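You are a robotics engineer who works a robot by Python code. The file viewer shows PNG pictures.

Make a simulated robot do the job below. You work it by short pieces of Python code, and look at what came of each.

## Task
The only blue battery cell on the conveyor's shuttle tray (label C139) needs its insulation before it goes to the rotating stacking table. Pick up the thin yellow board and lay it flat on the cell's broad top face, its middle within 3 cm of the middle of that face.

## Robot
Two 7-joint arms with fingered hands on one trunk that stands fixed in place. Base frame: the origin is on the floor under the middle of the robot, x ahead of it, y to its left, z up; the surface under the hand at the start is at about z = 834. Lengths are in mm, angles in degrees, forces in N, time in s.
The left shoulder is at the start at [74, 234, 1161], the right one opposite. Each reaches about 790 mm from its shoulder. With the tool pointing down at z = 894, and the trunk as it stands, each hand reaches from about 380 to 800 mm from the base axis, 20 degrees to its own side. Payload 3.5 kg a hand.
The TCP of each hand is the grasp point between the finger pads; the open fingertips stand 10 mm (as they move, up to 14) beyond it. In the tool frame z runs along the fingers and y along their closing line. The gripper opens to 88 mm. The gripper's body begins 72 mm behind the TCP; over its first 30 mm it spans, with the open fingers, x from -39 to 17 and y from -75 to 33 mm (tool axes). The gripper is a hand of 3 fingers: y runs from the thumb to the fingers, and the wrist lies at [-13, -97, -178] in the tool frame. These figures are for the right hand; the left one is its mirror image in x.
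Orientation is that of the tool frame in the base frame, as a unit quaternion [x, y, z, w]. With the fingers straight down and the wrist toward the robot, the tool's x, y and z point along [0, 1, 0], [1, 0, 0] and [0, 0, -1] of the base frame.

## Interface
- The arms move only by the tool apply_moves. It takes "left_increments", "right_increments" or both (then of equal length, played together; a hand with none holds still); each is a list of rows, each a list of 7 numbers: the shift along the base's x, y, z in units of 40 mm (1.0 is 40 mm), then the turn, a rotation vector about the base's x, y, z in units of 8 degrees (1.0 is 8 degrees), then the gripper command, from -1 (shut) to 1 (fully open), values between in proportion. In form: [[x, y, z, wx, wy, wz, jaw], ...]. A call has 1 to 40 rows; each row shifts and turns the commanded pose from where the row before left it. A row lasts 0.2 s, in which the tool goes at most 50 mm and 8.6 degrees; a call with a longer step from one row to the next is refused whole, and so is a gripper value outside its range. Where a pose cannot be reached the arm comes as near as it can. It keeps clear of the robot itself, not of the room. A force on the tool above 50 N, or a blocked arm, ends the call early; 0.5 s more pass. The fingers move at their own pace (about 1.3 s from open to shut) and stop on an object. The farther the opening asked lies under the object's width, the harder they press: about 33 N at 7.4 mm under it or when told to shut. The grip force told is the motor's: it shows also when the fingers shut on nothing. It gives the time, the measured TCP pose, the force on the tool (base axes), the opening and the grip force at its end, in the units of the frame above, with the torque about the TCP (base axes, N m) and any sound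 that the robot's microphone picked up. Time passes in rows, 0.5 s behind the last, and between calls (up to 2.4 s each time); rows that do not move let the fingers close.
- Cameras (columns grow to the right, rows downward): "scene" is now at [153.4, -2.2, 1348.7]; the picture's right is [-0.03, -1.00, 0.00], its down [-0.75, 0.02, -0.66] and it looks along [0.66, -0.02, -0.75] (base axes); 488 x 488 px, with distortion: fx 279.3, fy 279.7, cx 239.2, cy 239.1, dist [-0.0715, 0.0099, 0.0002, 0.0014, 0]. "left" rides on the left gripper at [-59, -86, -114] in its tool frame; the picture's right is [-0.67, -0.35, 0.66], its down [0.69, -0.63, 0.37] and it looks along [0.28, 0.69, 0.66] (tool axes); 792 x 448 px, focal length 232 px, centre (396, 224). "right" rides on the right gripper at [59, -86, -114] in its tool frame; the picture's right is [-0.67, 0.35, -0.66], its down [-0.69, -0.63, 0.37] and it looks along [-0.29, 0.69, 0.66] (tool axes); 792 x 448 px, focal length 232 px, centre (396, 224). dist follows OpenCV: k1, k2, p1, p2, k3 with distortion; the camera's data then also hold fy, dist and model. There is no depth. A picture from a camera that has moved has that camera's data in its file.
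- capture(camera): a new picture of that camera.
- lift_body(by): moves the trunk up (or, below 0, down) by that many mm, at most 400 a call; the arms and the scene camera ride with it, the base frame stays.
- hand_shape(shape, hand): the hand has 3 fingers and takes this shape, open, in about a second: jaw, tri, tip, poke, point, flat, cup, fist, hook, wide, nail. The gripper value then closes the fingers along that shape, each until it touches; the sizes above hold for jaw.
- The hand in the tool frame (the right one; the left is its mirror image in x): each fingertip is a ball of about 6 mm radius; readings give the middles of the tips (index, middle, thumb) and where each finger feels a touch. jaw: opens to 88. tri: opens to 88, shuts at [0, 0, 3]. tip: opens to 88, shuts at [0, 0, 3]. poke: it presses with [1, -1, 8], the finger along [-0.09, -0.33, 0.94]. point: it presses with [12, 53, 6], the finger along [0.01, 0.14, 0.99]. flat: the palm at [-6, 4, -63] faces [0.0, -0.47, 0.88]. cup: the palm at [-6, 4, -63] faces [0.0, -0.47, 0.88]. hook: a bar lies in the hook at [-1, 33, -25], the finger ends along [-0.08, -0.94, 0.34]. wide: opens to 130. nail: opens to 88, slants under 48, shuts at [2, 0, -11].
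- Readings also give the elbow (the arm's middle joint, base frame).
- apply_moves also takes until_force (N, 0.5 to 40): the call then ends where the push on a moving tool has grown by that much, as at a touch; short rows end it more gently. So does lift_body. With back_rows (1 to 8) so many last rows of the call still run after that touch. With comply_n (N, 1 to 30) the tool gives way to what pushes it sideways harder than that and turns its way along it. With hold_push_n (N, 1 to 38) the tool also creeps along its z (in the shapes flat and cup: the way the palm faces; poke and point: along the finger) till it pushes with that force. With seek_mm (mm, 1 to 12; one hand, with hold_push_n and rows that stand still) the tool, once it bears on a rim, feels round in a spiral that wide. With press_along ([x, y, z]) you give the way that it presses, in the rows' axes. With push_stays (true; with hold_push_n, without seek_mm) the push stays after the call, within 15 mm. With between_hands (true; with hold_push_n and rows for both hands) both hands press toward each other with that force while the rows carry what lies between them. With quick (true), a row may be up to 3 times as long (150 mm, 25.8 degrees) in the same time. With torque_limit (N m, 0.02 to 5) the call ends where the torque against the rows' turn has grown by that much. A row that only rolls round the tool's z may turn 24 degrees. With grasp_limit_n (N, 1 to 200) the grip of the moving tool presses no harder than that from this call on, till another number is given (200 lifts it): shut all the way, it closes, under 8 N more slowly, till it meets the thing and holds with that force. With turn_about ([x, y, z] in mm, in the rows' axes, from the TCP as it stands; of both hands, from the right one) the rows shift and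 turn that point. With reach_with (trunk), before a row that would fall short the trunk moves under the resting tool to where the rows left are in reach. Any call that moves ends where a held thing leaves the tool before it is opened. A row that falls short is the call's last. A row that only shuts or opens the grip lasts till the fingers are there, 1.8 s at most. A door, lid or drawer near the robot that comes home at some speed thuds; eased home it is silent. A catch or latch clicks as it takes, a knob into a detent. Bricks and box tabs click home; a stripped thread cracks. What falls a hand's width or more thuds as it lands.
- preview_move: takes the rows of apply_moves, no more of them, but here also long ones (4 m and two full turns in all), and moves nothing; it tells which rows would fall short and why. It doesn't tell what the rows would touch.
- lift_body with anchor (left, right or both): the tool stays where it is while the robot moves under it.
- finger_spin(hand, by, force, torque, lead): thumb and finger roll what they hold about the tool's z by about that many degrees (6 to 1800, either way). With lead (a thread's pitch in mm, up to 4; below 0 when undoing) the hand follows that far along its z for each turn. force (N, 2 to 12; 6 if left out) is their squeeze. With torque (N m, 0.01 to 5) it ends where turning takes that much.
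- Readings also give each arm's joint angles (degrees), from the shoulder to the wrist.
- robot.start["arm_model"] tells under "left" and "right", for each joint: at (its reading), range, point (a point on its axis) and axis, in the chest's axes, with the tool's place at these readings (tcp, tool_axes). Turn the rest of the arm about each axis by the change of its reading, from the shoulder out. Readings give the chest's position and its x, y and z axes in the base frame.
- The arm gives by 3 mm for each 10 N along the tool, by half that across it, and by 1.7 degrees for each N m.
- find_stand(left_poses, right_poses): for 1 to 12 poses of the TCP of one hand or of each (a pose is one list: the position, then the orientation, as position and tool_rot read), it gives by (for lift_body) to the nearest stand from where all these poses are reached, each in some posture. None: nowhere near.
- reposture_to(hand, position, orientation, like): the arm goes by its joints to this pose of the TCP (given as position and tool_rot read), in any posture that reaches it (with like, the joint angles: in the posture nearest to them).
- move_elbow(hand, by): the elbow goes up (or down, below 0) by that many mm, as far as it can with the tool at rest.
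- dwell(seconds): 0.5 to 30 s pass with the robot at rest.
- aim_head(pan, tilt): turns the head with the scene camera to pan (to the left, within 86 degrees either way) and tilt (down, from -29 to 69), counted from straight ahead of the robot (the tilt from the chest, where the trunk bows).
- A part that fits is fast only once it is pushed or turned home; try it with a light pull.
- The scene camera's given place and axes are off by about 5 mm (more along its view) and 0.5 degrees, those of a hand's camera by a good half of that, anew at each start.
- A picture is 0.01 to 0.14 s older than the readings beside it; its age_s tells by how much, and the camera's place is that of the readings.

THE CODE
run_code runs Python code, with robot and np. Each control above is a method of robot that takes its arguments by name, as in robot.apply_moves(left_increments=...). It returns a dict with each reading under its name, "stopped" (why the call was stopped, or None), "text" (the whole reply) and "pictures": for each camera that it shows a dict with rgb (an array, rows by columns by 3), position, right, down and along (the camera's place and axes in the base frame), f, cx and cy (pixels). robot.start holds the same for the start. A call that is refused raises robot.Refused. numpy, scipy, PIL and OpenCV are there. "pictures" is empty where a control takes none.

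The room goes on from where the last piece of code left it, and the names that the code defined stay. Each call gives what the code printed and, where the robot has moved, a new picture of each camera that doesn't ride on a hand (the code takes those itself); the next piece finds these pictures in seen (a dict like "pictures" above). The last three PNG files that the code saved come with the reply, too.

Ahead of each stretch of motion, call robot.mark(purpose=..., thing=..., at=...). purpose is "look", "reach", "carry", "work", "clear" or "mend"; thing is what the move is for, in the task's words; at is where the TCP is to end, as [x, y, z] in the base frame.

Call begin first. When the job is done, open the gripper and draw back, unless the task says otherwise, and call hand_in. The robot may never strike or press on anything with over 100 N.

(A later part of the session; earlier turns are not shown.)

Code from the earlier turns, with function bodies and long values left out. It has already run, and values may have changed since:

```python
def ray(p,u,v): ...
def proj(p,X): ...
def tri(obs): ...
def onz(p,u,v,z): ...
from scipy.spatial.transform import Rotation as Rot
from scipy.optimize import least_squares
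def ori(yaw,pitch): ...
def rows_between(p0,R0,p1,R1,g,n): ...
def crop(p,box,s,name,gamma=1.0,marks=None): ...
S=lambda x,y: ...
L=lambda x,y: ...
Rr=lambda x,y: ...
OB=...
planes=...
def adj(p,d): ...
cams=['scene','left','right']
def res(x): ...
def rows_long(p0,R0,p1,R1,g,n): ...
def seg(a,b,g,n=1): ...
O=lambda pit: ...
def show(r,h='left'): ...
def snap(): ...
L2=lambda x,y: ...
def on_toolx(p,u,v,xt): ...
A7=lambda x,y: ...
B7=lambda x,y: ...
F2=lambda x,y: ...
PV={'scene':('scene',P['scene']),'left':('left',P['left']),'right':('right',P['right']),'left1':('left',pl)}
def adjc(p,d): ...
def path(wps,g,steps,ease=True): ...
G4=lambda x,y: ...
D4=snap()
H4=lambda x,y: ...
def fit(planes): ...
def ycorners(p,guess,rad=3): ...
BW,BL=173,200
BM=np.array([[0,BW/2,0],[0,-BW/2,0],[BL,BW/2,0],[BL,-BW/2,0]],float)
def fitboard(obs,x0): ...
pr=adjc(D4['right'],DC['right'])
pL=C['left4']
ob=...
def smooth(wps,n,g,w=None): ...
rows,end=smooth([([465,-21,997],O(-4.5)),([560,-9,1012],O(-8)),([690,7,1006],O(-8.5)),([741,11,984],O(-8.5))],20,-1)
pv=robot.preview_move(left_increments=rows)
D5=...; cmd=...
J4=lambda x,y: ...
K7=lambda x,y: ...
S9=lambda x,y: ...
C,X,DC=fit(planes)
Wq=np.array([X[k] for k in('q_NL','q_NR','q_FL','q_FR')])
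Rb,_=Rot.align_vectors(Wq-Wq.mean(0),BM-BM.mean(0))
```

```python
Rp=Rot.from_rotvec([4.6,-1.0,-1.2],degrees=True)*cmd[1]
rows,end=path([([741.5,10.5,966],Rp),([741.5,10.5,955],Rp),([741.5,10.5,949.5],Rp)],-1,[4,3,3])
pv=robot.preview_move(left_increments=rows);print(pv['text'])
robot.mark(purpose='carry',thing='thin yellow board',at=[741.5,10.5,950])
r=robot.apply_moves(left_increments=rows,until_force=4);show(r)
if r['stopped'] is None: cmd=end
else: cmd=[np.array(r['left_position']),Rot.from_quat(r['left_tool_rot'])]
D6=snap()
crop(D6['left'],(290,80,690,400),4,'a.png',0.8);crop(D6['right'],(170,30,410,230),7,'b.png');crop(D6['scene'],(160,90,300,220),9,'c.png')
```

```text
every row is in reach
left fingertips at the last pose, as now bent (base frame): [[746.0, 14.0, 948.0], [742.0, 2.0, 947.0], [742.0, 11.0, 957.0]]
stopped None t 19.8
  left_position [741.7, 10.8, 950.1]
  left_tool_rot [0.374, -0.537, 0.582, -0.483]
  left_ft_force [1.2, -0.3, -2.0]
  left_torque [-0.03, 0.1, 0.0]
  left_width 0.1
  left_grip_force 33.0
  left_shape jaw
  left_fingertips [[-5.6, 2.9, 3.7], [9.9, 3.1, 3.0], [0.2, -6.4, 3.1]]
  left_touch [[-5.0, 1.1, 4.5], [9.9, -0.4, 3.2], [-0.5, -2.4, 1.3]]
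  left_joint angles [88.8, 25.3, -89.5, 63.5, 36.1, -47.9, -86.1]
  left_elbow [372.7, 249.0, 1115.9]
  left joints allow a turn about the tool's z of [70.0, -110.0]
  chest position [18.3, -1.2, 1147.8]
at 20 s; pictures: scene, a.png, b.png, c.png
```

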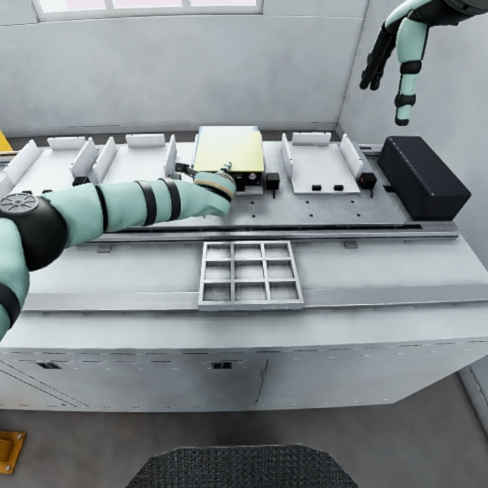

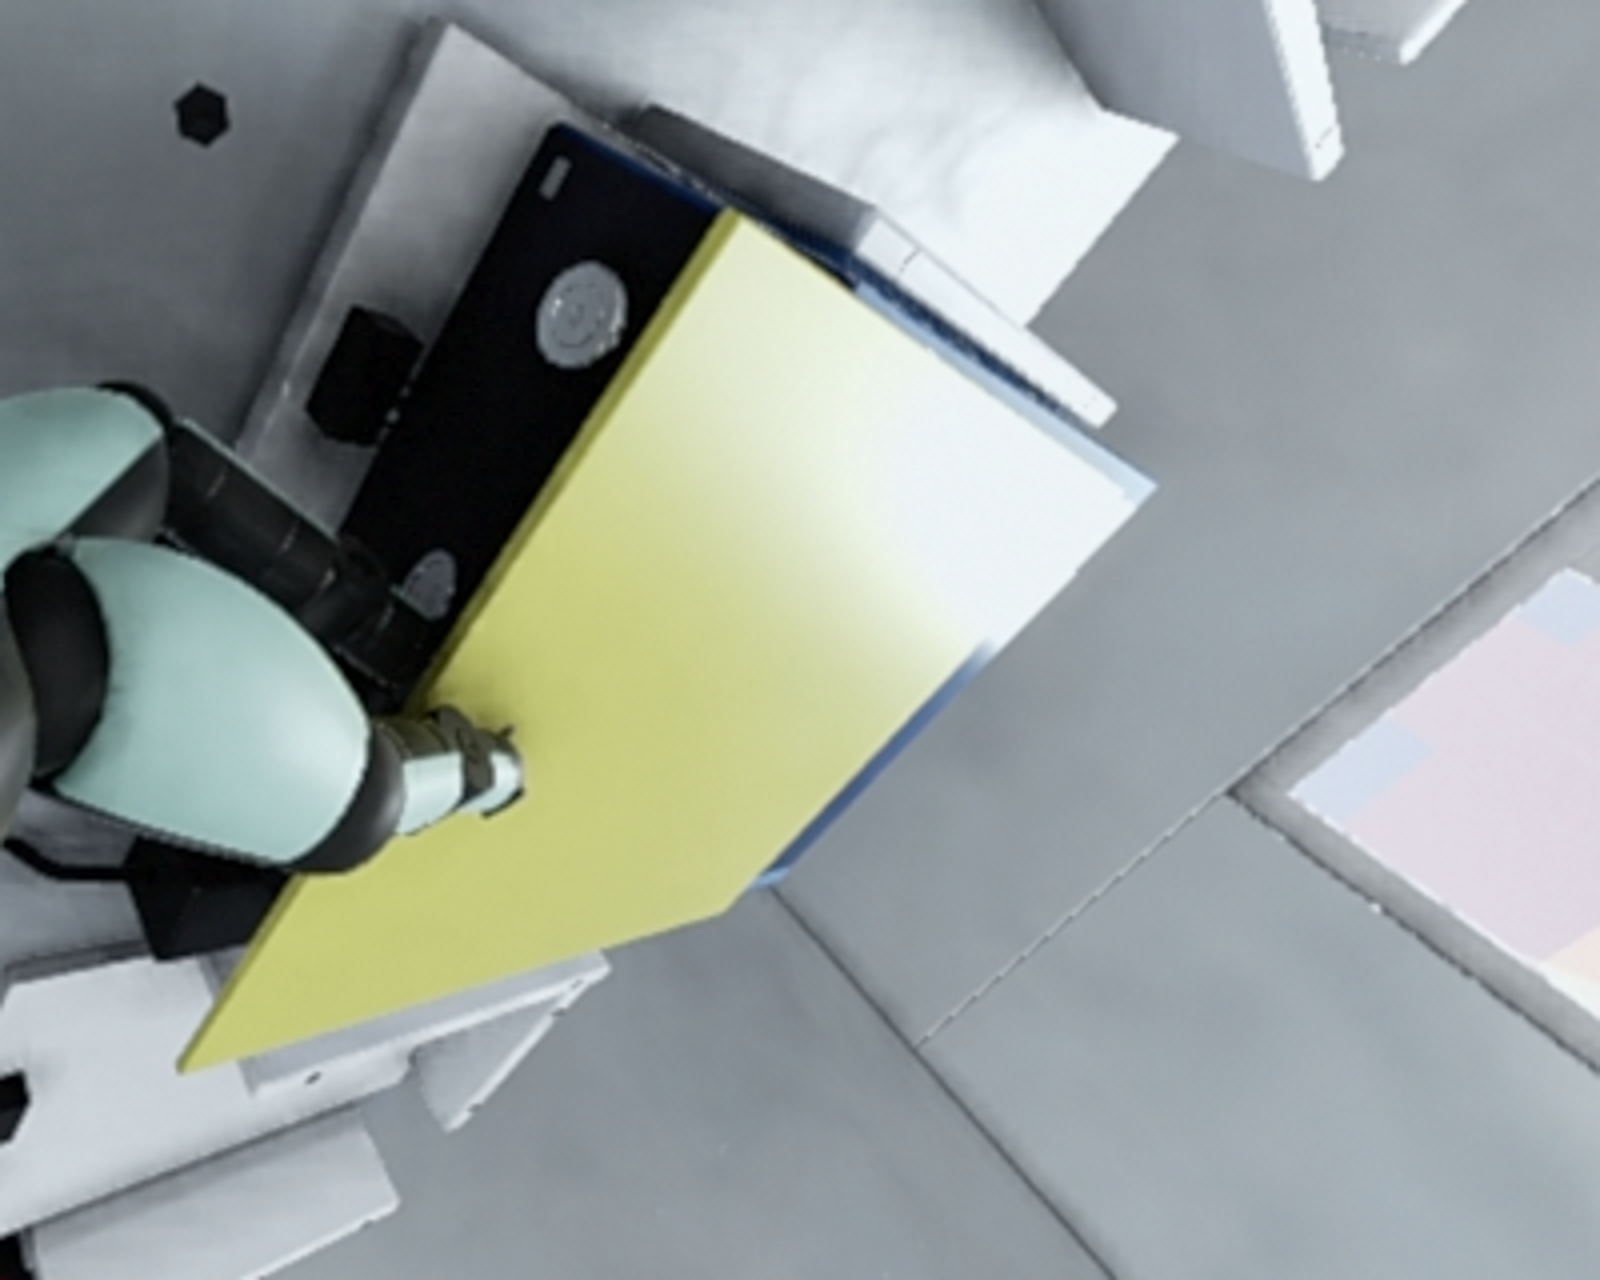

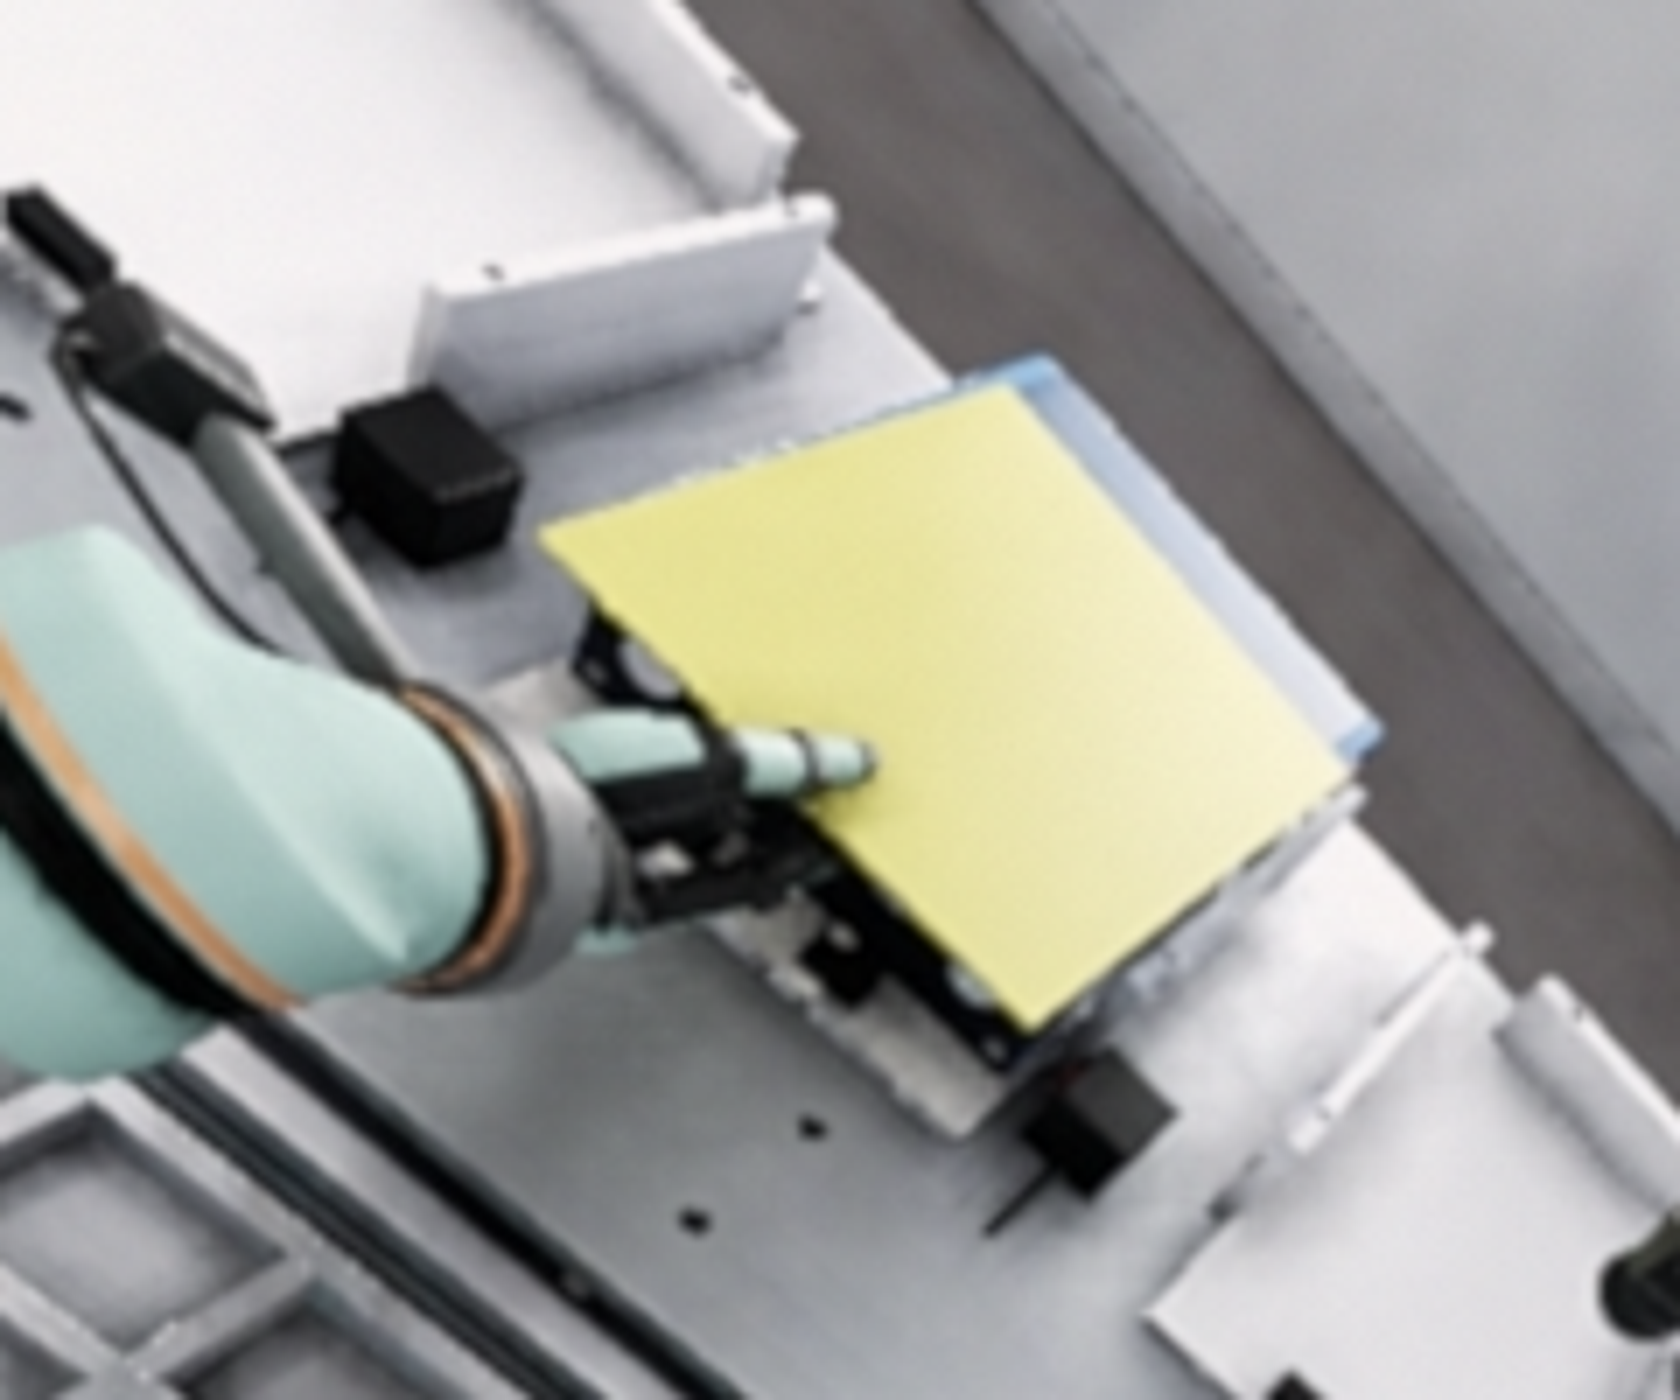

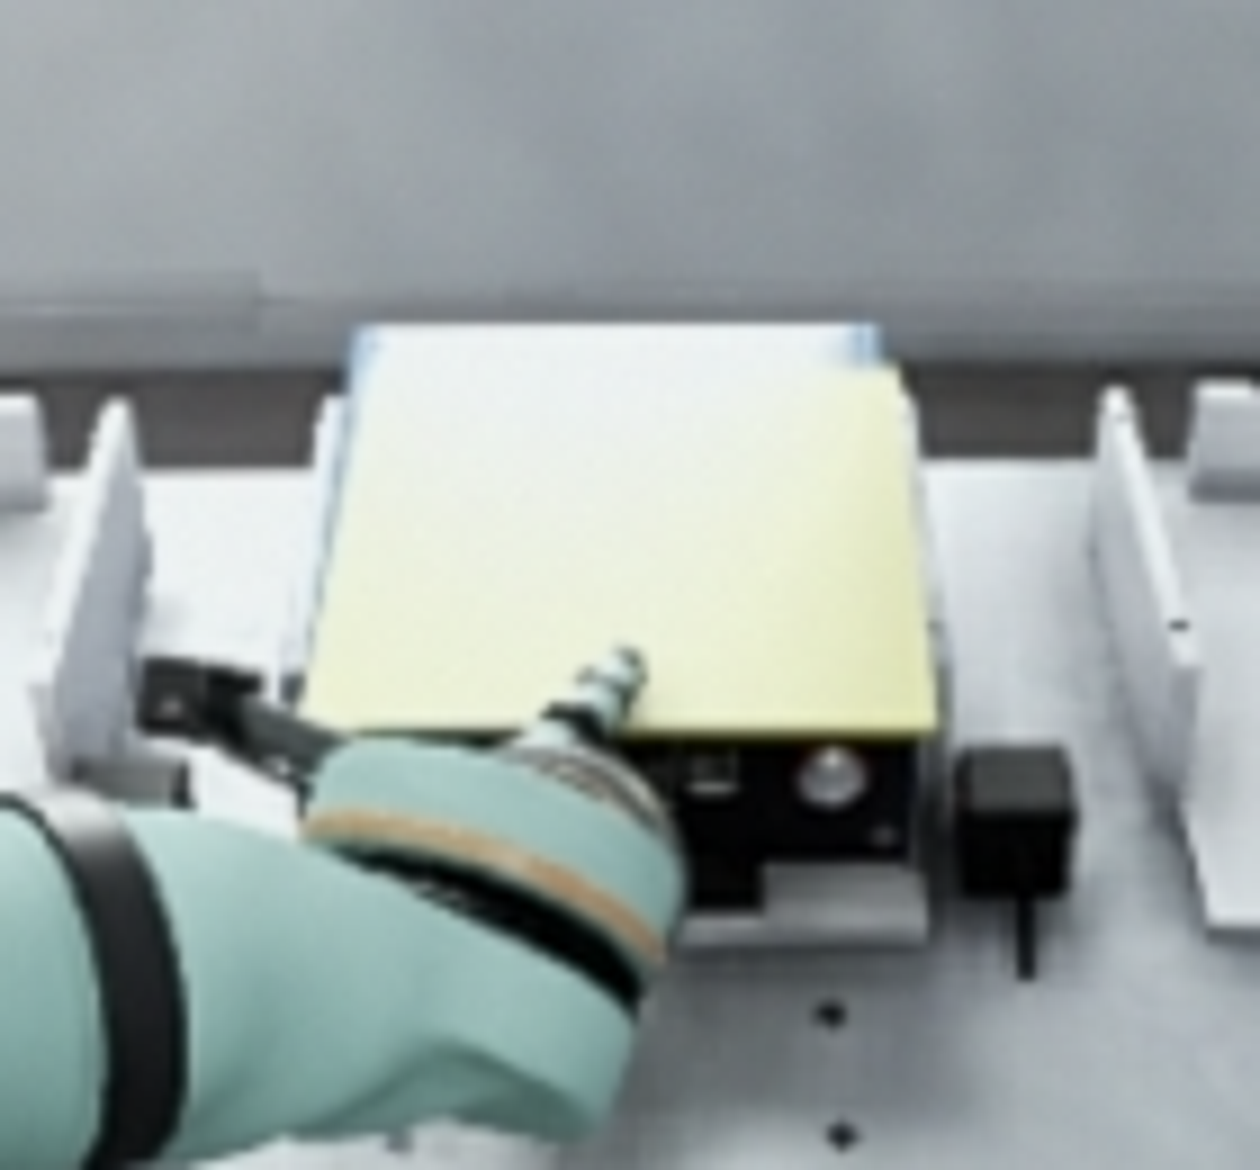

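```python
PV['left6']=('left',D6['left']);PV['right6']=('right',D6['right']);PV['scene6']=('scene',D6['scene'])
OB['t_L'].append(('left6',*J4(581,315)));OB['hf2'].append(('left6',*J4(203,115)))
OB['c_FL']+=[('left6',*J4(1158,486)),('right6',*K7(1048,354))];OB['c_FR']+=[('left6',*J4(783,881)),('right6',*K7(1386,730))]
OB['c_NL']+=[('left6',*J4(858,281))]
OB['hn3']+= [('right6',*K7(694,1221)),('scene6',*S9(842,1136))]
OB['hf3']+= [('right6',*K7(812,1128)),('scene6',*S9(830,1014))]
OB['hf2']+= [('left5',*J4(184,22))]
OB['s_NL']=[('left6',*J4(741,214)),('right6',*K7(535,533))]
OB['s_NR']=[('left6',*J4(183,1074)),('right6',*K7(1031,1033)),('scene6',*S9(938,725))]
OB['s_FL']=[('left6',*J4(1122,494)),('right6',*K7(1011,383))]
OB['s_FR']=[('left6',*J4(725,912)),('right6',*K7(1352,772)),('scene6',*S9(897,368))]
C,X,DC=fit(planes)
for k in X:
    if k[0] in 'sc' or k[:2]=='t_': print(k,X[k].round(1))
Wq=np.array([X[k] for k in('s_NL','s_NR','s_FL','s_FR')])
Rb,_=Rot.align_vectors(Wq-Wq.mean(0),BM-BM.mean(0));print(Rb.as_euler('xyz',degrees=True),Wq.mean(0),np.mean([X[k] for k in planes['c']],0))
tp=np.array(r['left_position']);TR=Rot.from_quat(r['left_tool_rot'])
print(tp+TR.apply(np.array(r['left_fingertips'])),tp+TR.apply(np.array(r['left_touch'])))
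for yaw in (0,-5):
    Ry=ori(yaw,-3)
    rows,end=path([([708,10.5,950],Rp),([706,10,965],Ry),([746,10,965],Ry),([690,30,1000],Ry)],-.55,[3,3,4,4])
    print(yaw,robot.preview_move(left_increments=rows)['text'])
```

```text
45.33043100700766 [[-5.65 -0.94  2.13  0.27  0.17 -0.08]
 [-0.19  1.99 -1.94 -0.18 -0.02 -0.07]
 [ 0.26  0.23  0.45 -0.26 -0.15 -0.01]
 [ 0.07  0.16 -0.03 -0.02 -0.   -0.01]
 [ 0.08 -0.   -0.11 -0.02 -0.01  0.03]
 [ 0.03 -0.56  0.04 -0.01 -0.01 -0.03]
 [-0.3  -0.36  0.4  -0.12 -0.04  0.06]
 [-0.55  0.1  -0.36  0.09  0.05 -0.02]
 [ 0.71  0.14  0.3  -0.05  0.07  0.01]
 [ 0.37  0.1  -0.2   0.03 -0.02 -0.02]
 [-0.04  0.21  0.02  0.01  0.02  0.01]
 [ 0.03  0.05 -0.01  0.   -0.01  0.  ]
 [-0.46 -0.11  0.47  0.03 -0.07 -0.04]
 [ 0.06  0.19 -0.09  0.01  0.03  0.01]
 [ 0.03 -0.01 -0.01 -0.   -0.01  0.  ]]
c_FL [958.2  98.  952. ]
c_FR [959.9 -74.4 952.1]
c_NL [757.7  97.7 952. ]
c_NR [758.4 -74.4 951.9]
t_L [751.4  73.7 917.5]
t_R [751.8 -48.8 918.1]
s_NL [724.4  96.6 954.8]
s_NR [722.6 -74.8 953.8]
s_FL [927.1  91.6 953.8]
s_FR [921.4 -78.4 954.5]
[ 0.04347646  0.02387309 -1.23905276] [823.83939431   8.72117633 954.22062994] [858.53721309  11.69849956 952.00360857]
[[7.47116242e+02 1.53454675e+01 9.48239075e+02]
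 [7.42545790e+02 6.02267615e-01 9.46648784e+02]
 [7.43578941e+02 9.51425252e+00 9.56839914e+02]] [[7.47438100e+02 1.44788267e+01 9.50079004e+02]
 [7.42174825e+02 3.98860294e-01 9.50128872e+02]
 [7.42681726e+02 1.08356764e+01 9.52695177e+02]]
0 every row is in reach
left fingertips at the last pose, as now bent (base frame): [[693.0, 35.0, 998.0], [692.0, 20.0, 998.0], [690.0, 30.0, 1007.0]]
-5 every row is in reach
left fingertips at the last pose, as now bent (base frame): [[693.0, 35.0, 998.0], [691.0, 20.0, 998.0], [690.0, 30.0, 1007.0]]
at 20 s; pictures: scene
```

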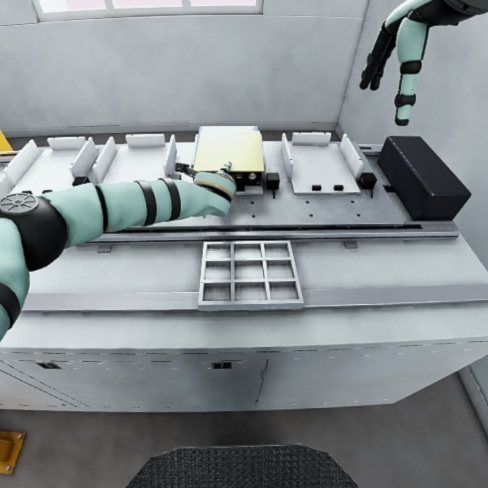

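```python
Ry=ori(0,-3)
from scipy.spatial.transform import Slerp
sl=Slerp([0,1],Rot.concatenate([Rp,Ry]))
rows,end=path([([735,10.5,949.5],Rp),([722,10.5,950],sl(.2)),([710,10.5,951.5],sl(.45)),([704.5,10.5,957],sl(.7)),([704.5,10.5,964],sl(.9)),([706,10.5,968],Ry)],-.6,[1]*6)
rows=[[0,0,0,0,0,0,-.6]]+rows
print(robot.preview_move(left_increments=rows)['text'])
robot.mark(purpose='clear',thing='thin yellow board',at=[706,10.5,968])
r=robot.apply_moves(left_increments=rows);show(r)
if r['stopped'] is None: cmd=end
tp=np.array(r['left_position']);TR=Rot.from_quat(r['left_tool_rot'])
tips=tp+TR.apply(np.array(r['left_fingertips']));print(tips)
D7=snap()
pl7=adjc(D7['left'],DC['left'])
crop(D7['left'],(290,80,690,400),4,'a.png',0.7,marks=proj(pl7,np.r_[tips,Wq,[X[k] for k in planes['c']]]));crop(D7['right'],(170,30,410,230),7,'b.png')
```

```text
every row is in reach
left fingertips at the last pose, as now bent (base frame): [[709.0, 16.0, 966.0], [708.0, 1.0, 966.0], [707.0, 11.0, 975.0]]
stopped None t 22.4
  left_position [704.4, 9.2, 968.8]
  left_tool_rot [-0.486, 0.488, -0.512, 0.514]
  left_ft_force [-1.4, 0.1, 0.9]
  left_torque [0.03, 0.03, -0.01]
  left_width 20.4
  left_grip_force 0.1
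  left_shape jaw
  left_fingertips [[-4.8, 14.7, 2.8], [9.9, 14.5, 2.4], [-0.7, -16.3, 1.7]]
  left_joint angles [90.0, 23.6, -83.2, 70.3, 50.2, -73.6, -72.8]
  left_elbow [371.8, 237.1, 1123.1]
  left joints allow a turn about the tool's z of [80.0, -190.0]
  chest position [15.4, -0.8, 1148.8]
[[ 7.07959599e+02  1.40584307e+01  9.54284666e+02]
 [ 7.07551274e+02 -6.42209697e-01  9.54404849e+02]
 [ 7.05250606e+02  9.83466203e+00  9.85168985e+02]]
at 22 s; pictures: scene, a.png, b.png
```

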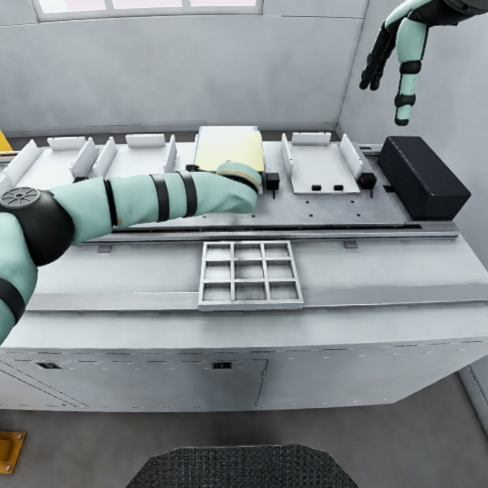

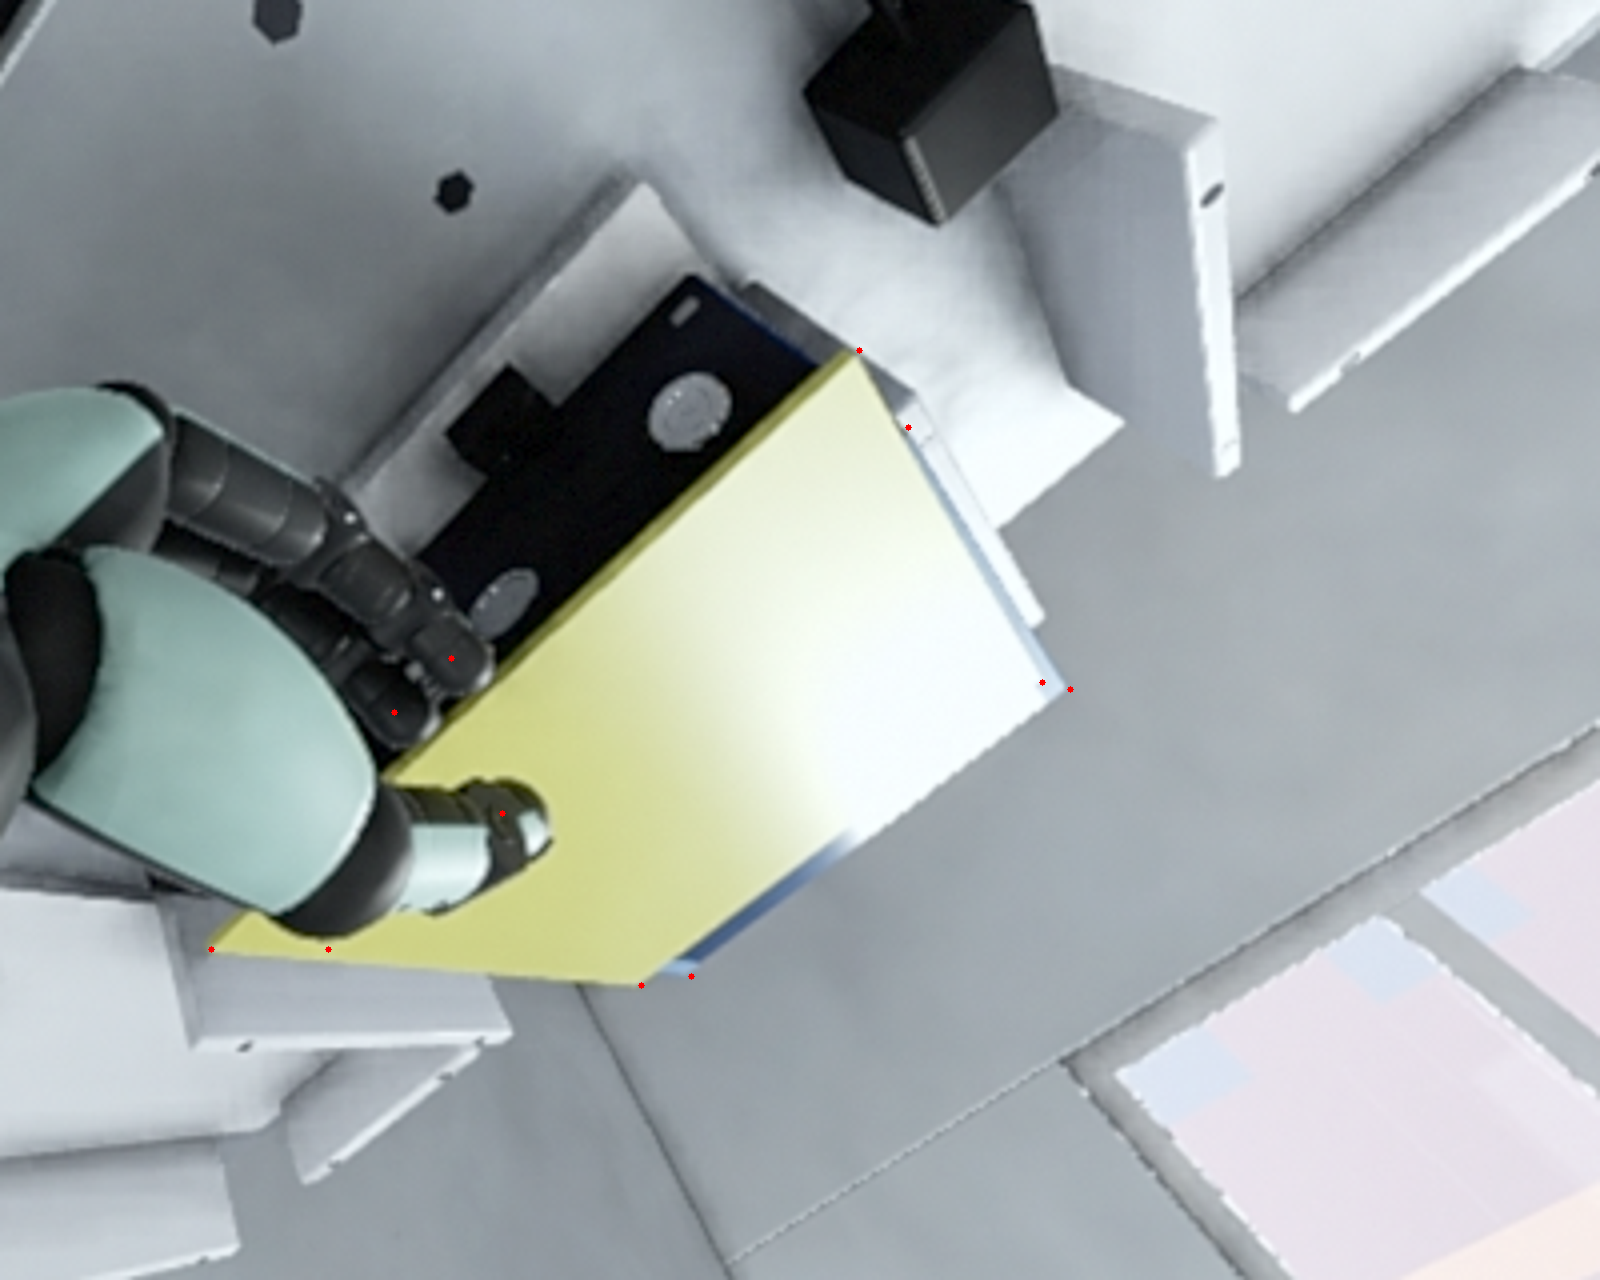

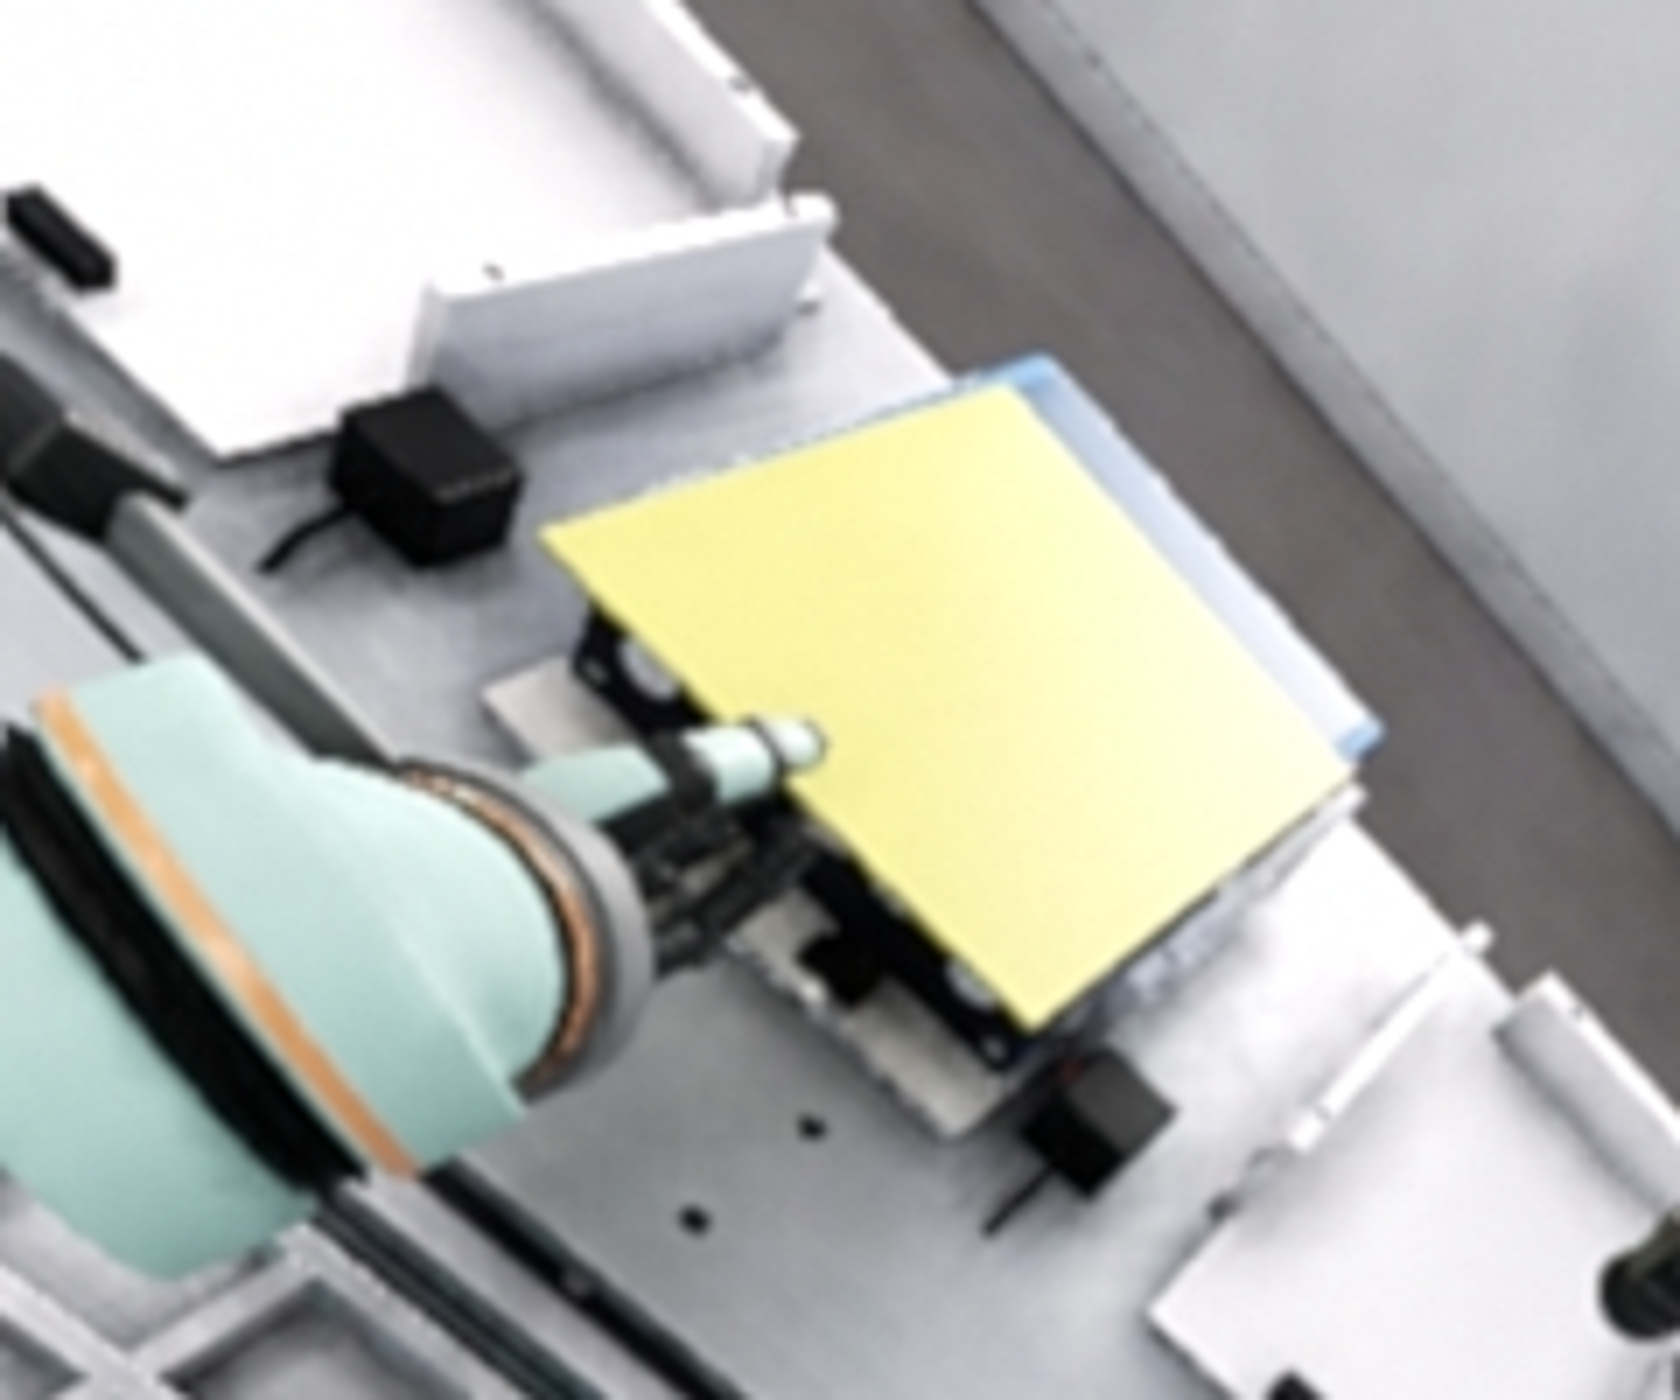

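```python
rows,end=path([([715,11,966.5],Ry),([745,12.5,966.5],Ry)],-.6,[2,7])
print(robot.preview_move(left_increments=rows)['text'])
robot.mark(purpose='work',thing='thin yellow board',at=[745,12.5,966.5])
r=robot.apply_moves(left_increments=rows,until_force=6);show(r)
if r['stopped'] is None: cmd=end
else: cmd=[np.array(r['left_position']),Rot.from_quat(r['left_tool_rot'])]
D8=snap()
pl8=adjc(D8['left'],DC['left'])
crop(D8['left'],(290,80,690,400),4,'a.png',0.7,marks=proj(pl8,[X[k] for k in planes['c']]));crop(D8['right'],(170,30,410,230),7,'b.png')
```

```text
every row is in reach
left fingertips at the last pose, as now bent (base frame): [[748.0, 17.0, 953.0], [748.0, 2.0, 952.0], [745.0, 12.0, 983.0]]
stopped None t 24.7
  left_position [744.2, 12.1, 967.5]
  left_tool_rot [-0.486, 0.488, -0.512, 0.514]
  left_ft_force [0.0, 0.6, 2.1]
  left_torque [0.0, 0.01, 0.01]
  left_width 19.1
  left_grip_force 0.1
  left_shape jaw
  left_fingertips [[-5.7, 13.1, 2.3], [9.9, 14.5, 2.4], [-0.7, -16.3, 1.7]]
  left_touch [[-1.0, 14.1, 9.2], None, None]
  left_joint angles [90.9, 18.6, -83.2, 55.4, 50.3, -63.4, -82.3]
  left_elbow [373.6, 212.4, 1117.7]
  left joints allow a turn about the tool's z of [40.0, -150.0]
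  chest position [15.1, -0.7, 1148.8]
at 25 s; pictures: scene, a.png, b.png
```

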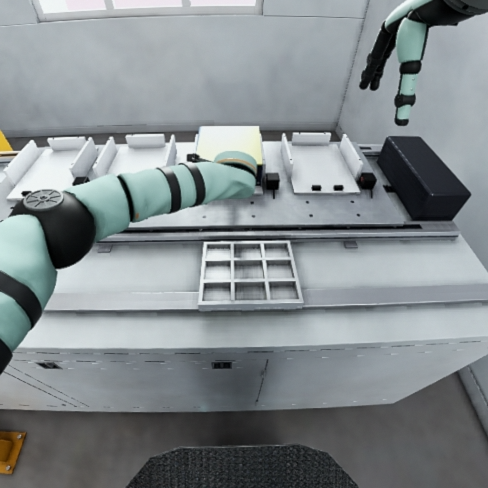

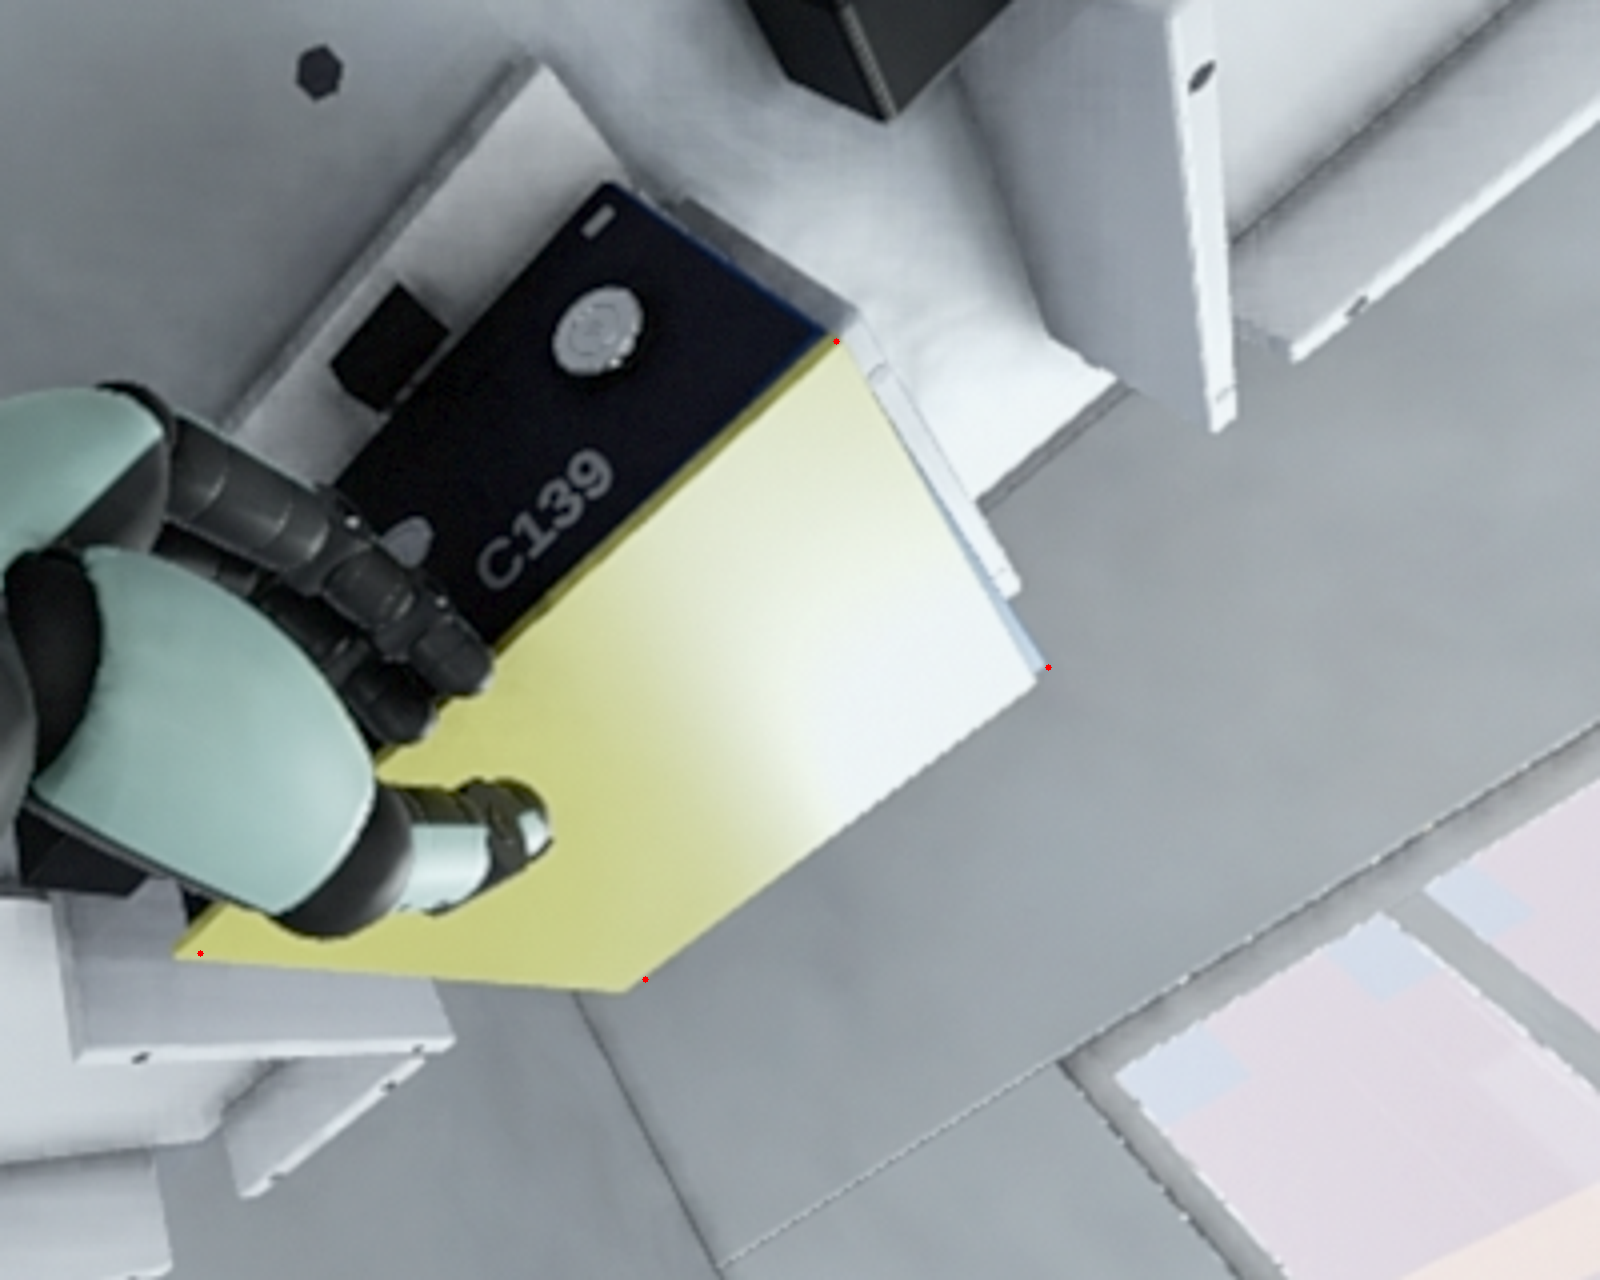

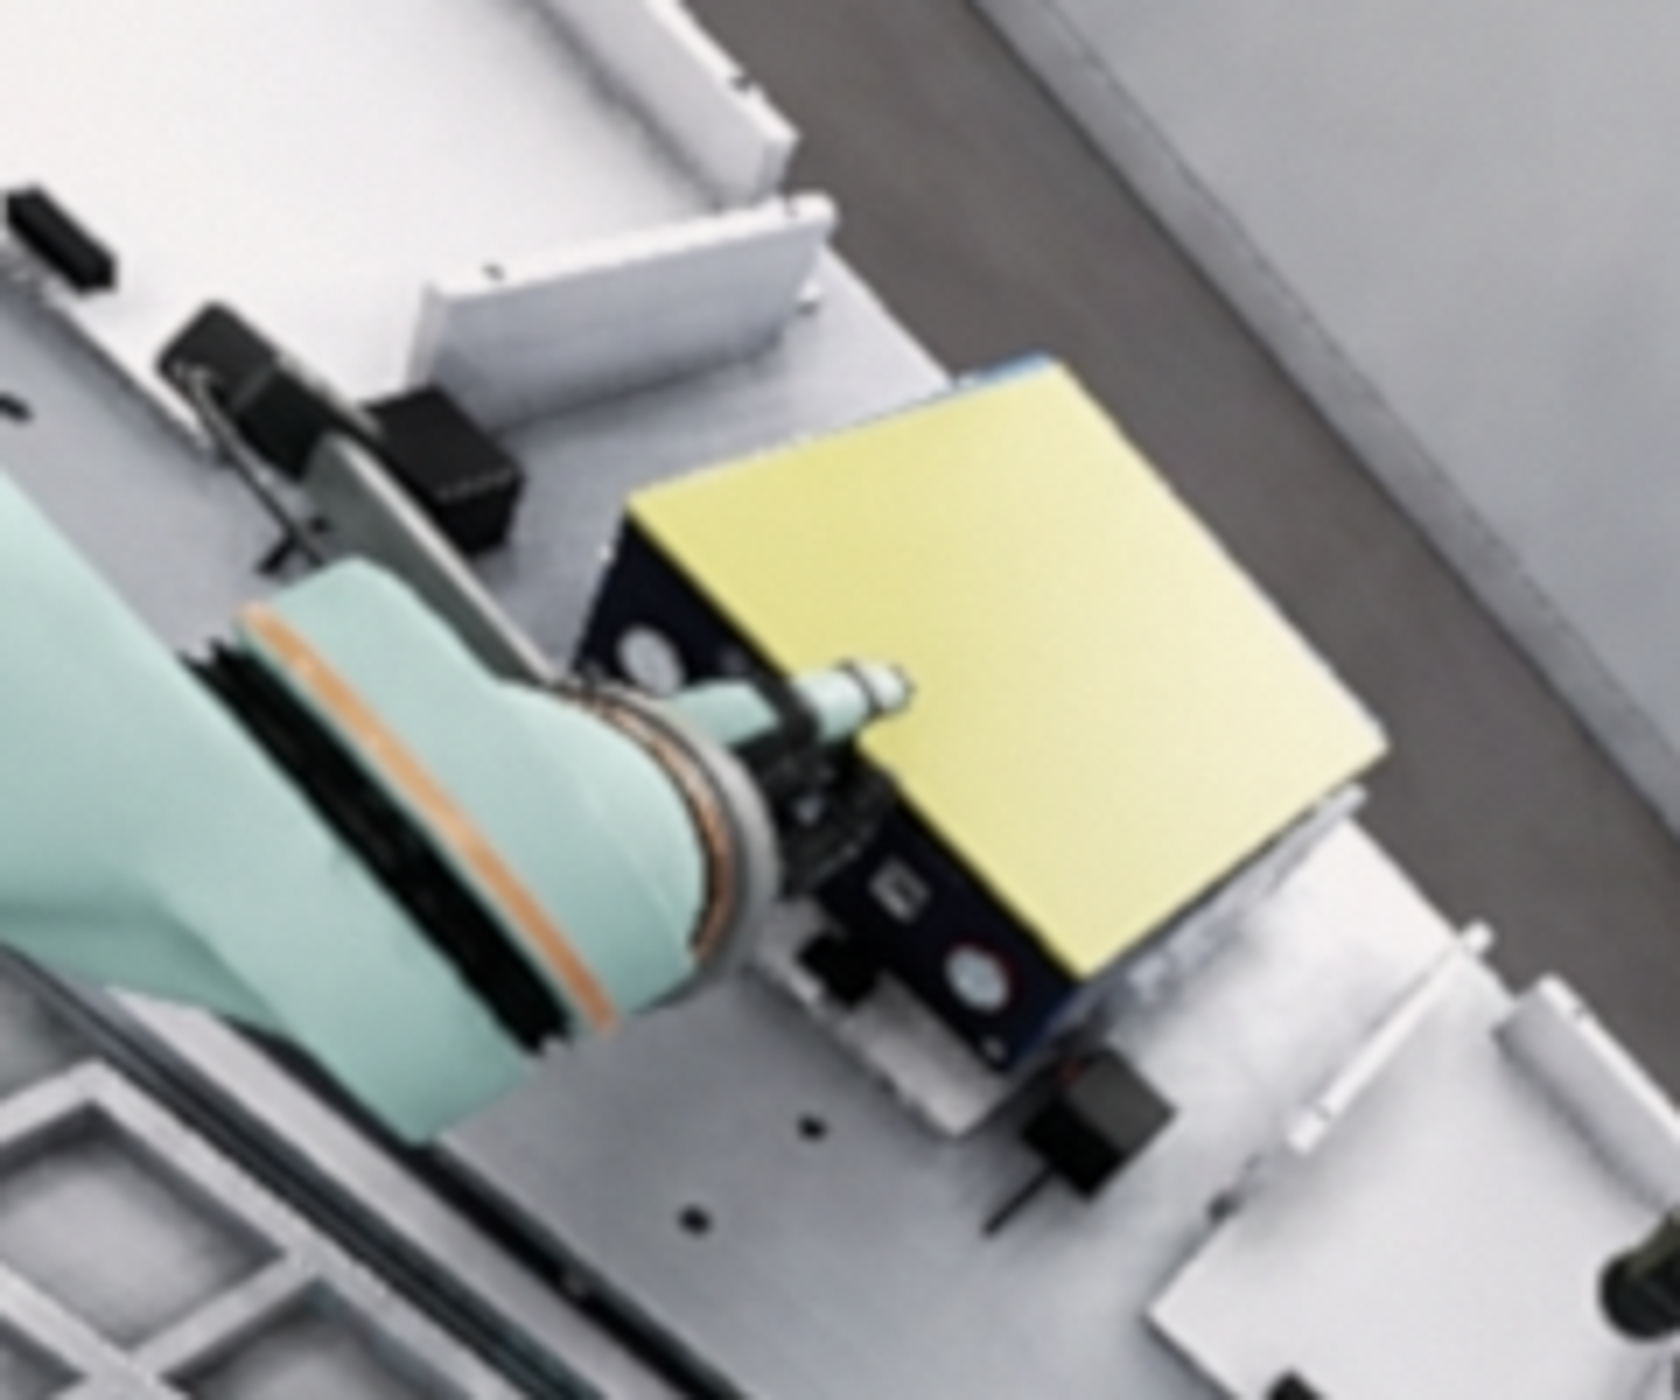

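```python
n=11
gs=np.interp(np.arange(n),[0,2,9,n],[-.6,-.6,1,1])
rows,end=smooth([([715,13,969],Ry),([660,45,1010],ori(-4,-1)),([590,120,1060],ori(-8,0))],n,gs)
pv=robot.preview_move(left_increments=rows);print(pv['text'])
if pv['text'].startswith('every row'):
    robot.mark(purpose='clear',thing='thin yellow board',at=[590,120,1060])
    r=robot.apply_moves(left_increments=rows);show(r)
    if r['stopped'] is None: cmd=end
    D9=snap()
    crop(D9['left'],(340,120,640,380),5,'a.png',0.9);crop(D9['right'],(170,30,410,230),7,'b.png');crop(D9['scene'],(160,90,300,220),9,'c.png')
```

```text
every row is in reach
left fingertips at the last pose, as now bent (base frame): [[593.0, 124.0, 1048.0], [591.0, 109.0, 1046.0], [591.0, 119.0, 1077.0]]
stopped None t 27.5
  left_position [589.0, 120.0, 1060.3]
  left_tool_rot [-0.463, 0.533, -0.532, 0.468]
  left_ft_force [0.3, 0.3, -0.6]
  left_torque [-0.03, 0.02, 0.02]
  left_width 79.0
  left_grip_force 0.0
  left_shape jaw
  left_fingertips [[-5.3, 49.4, 2.7], [10.3, 48.9, 3.1], [0.2, -50.4, 1.3]]
  left_joint angles [93.4, 60.0, -78.8, 119.1, 64.6, -82.9, -71.5]
  left_elbow [321.1, 404.1, 1198.2]
  left joints allow a turn about the tool's z of [140.0, -190.0]
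  chest position [15.9, 0.3, 1146.6]
at 30 s; pictures: scene, a.png, b.png, c.png
```

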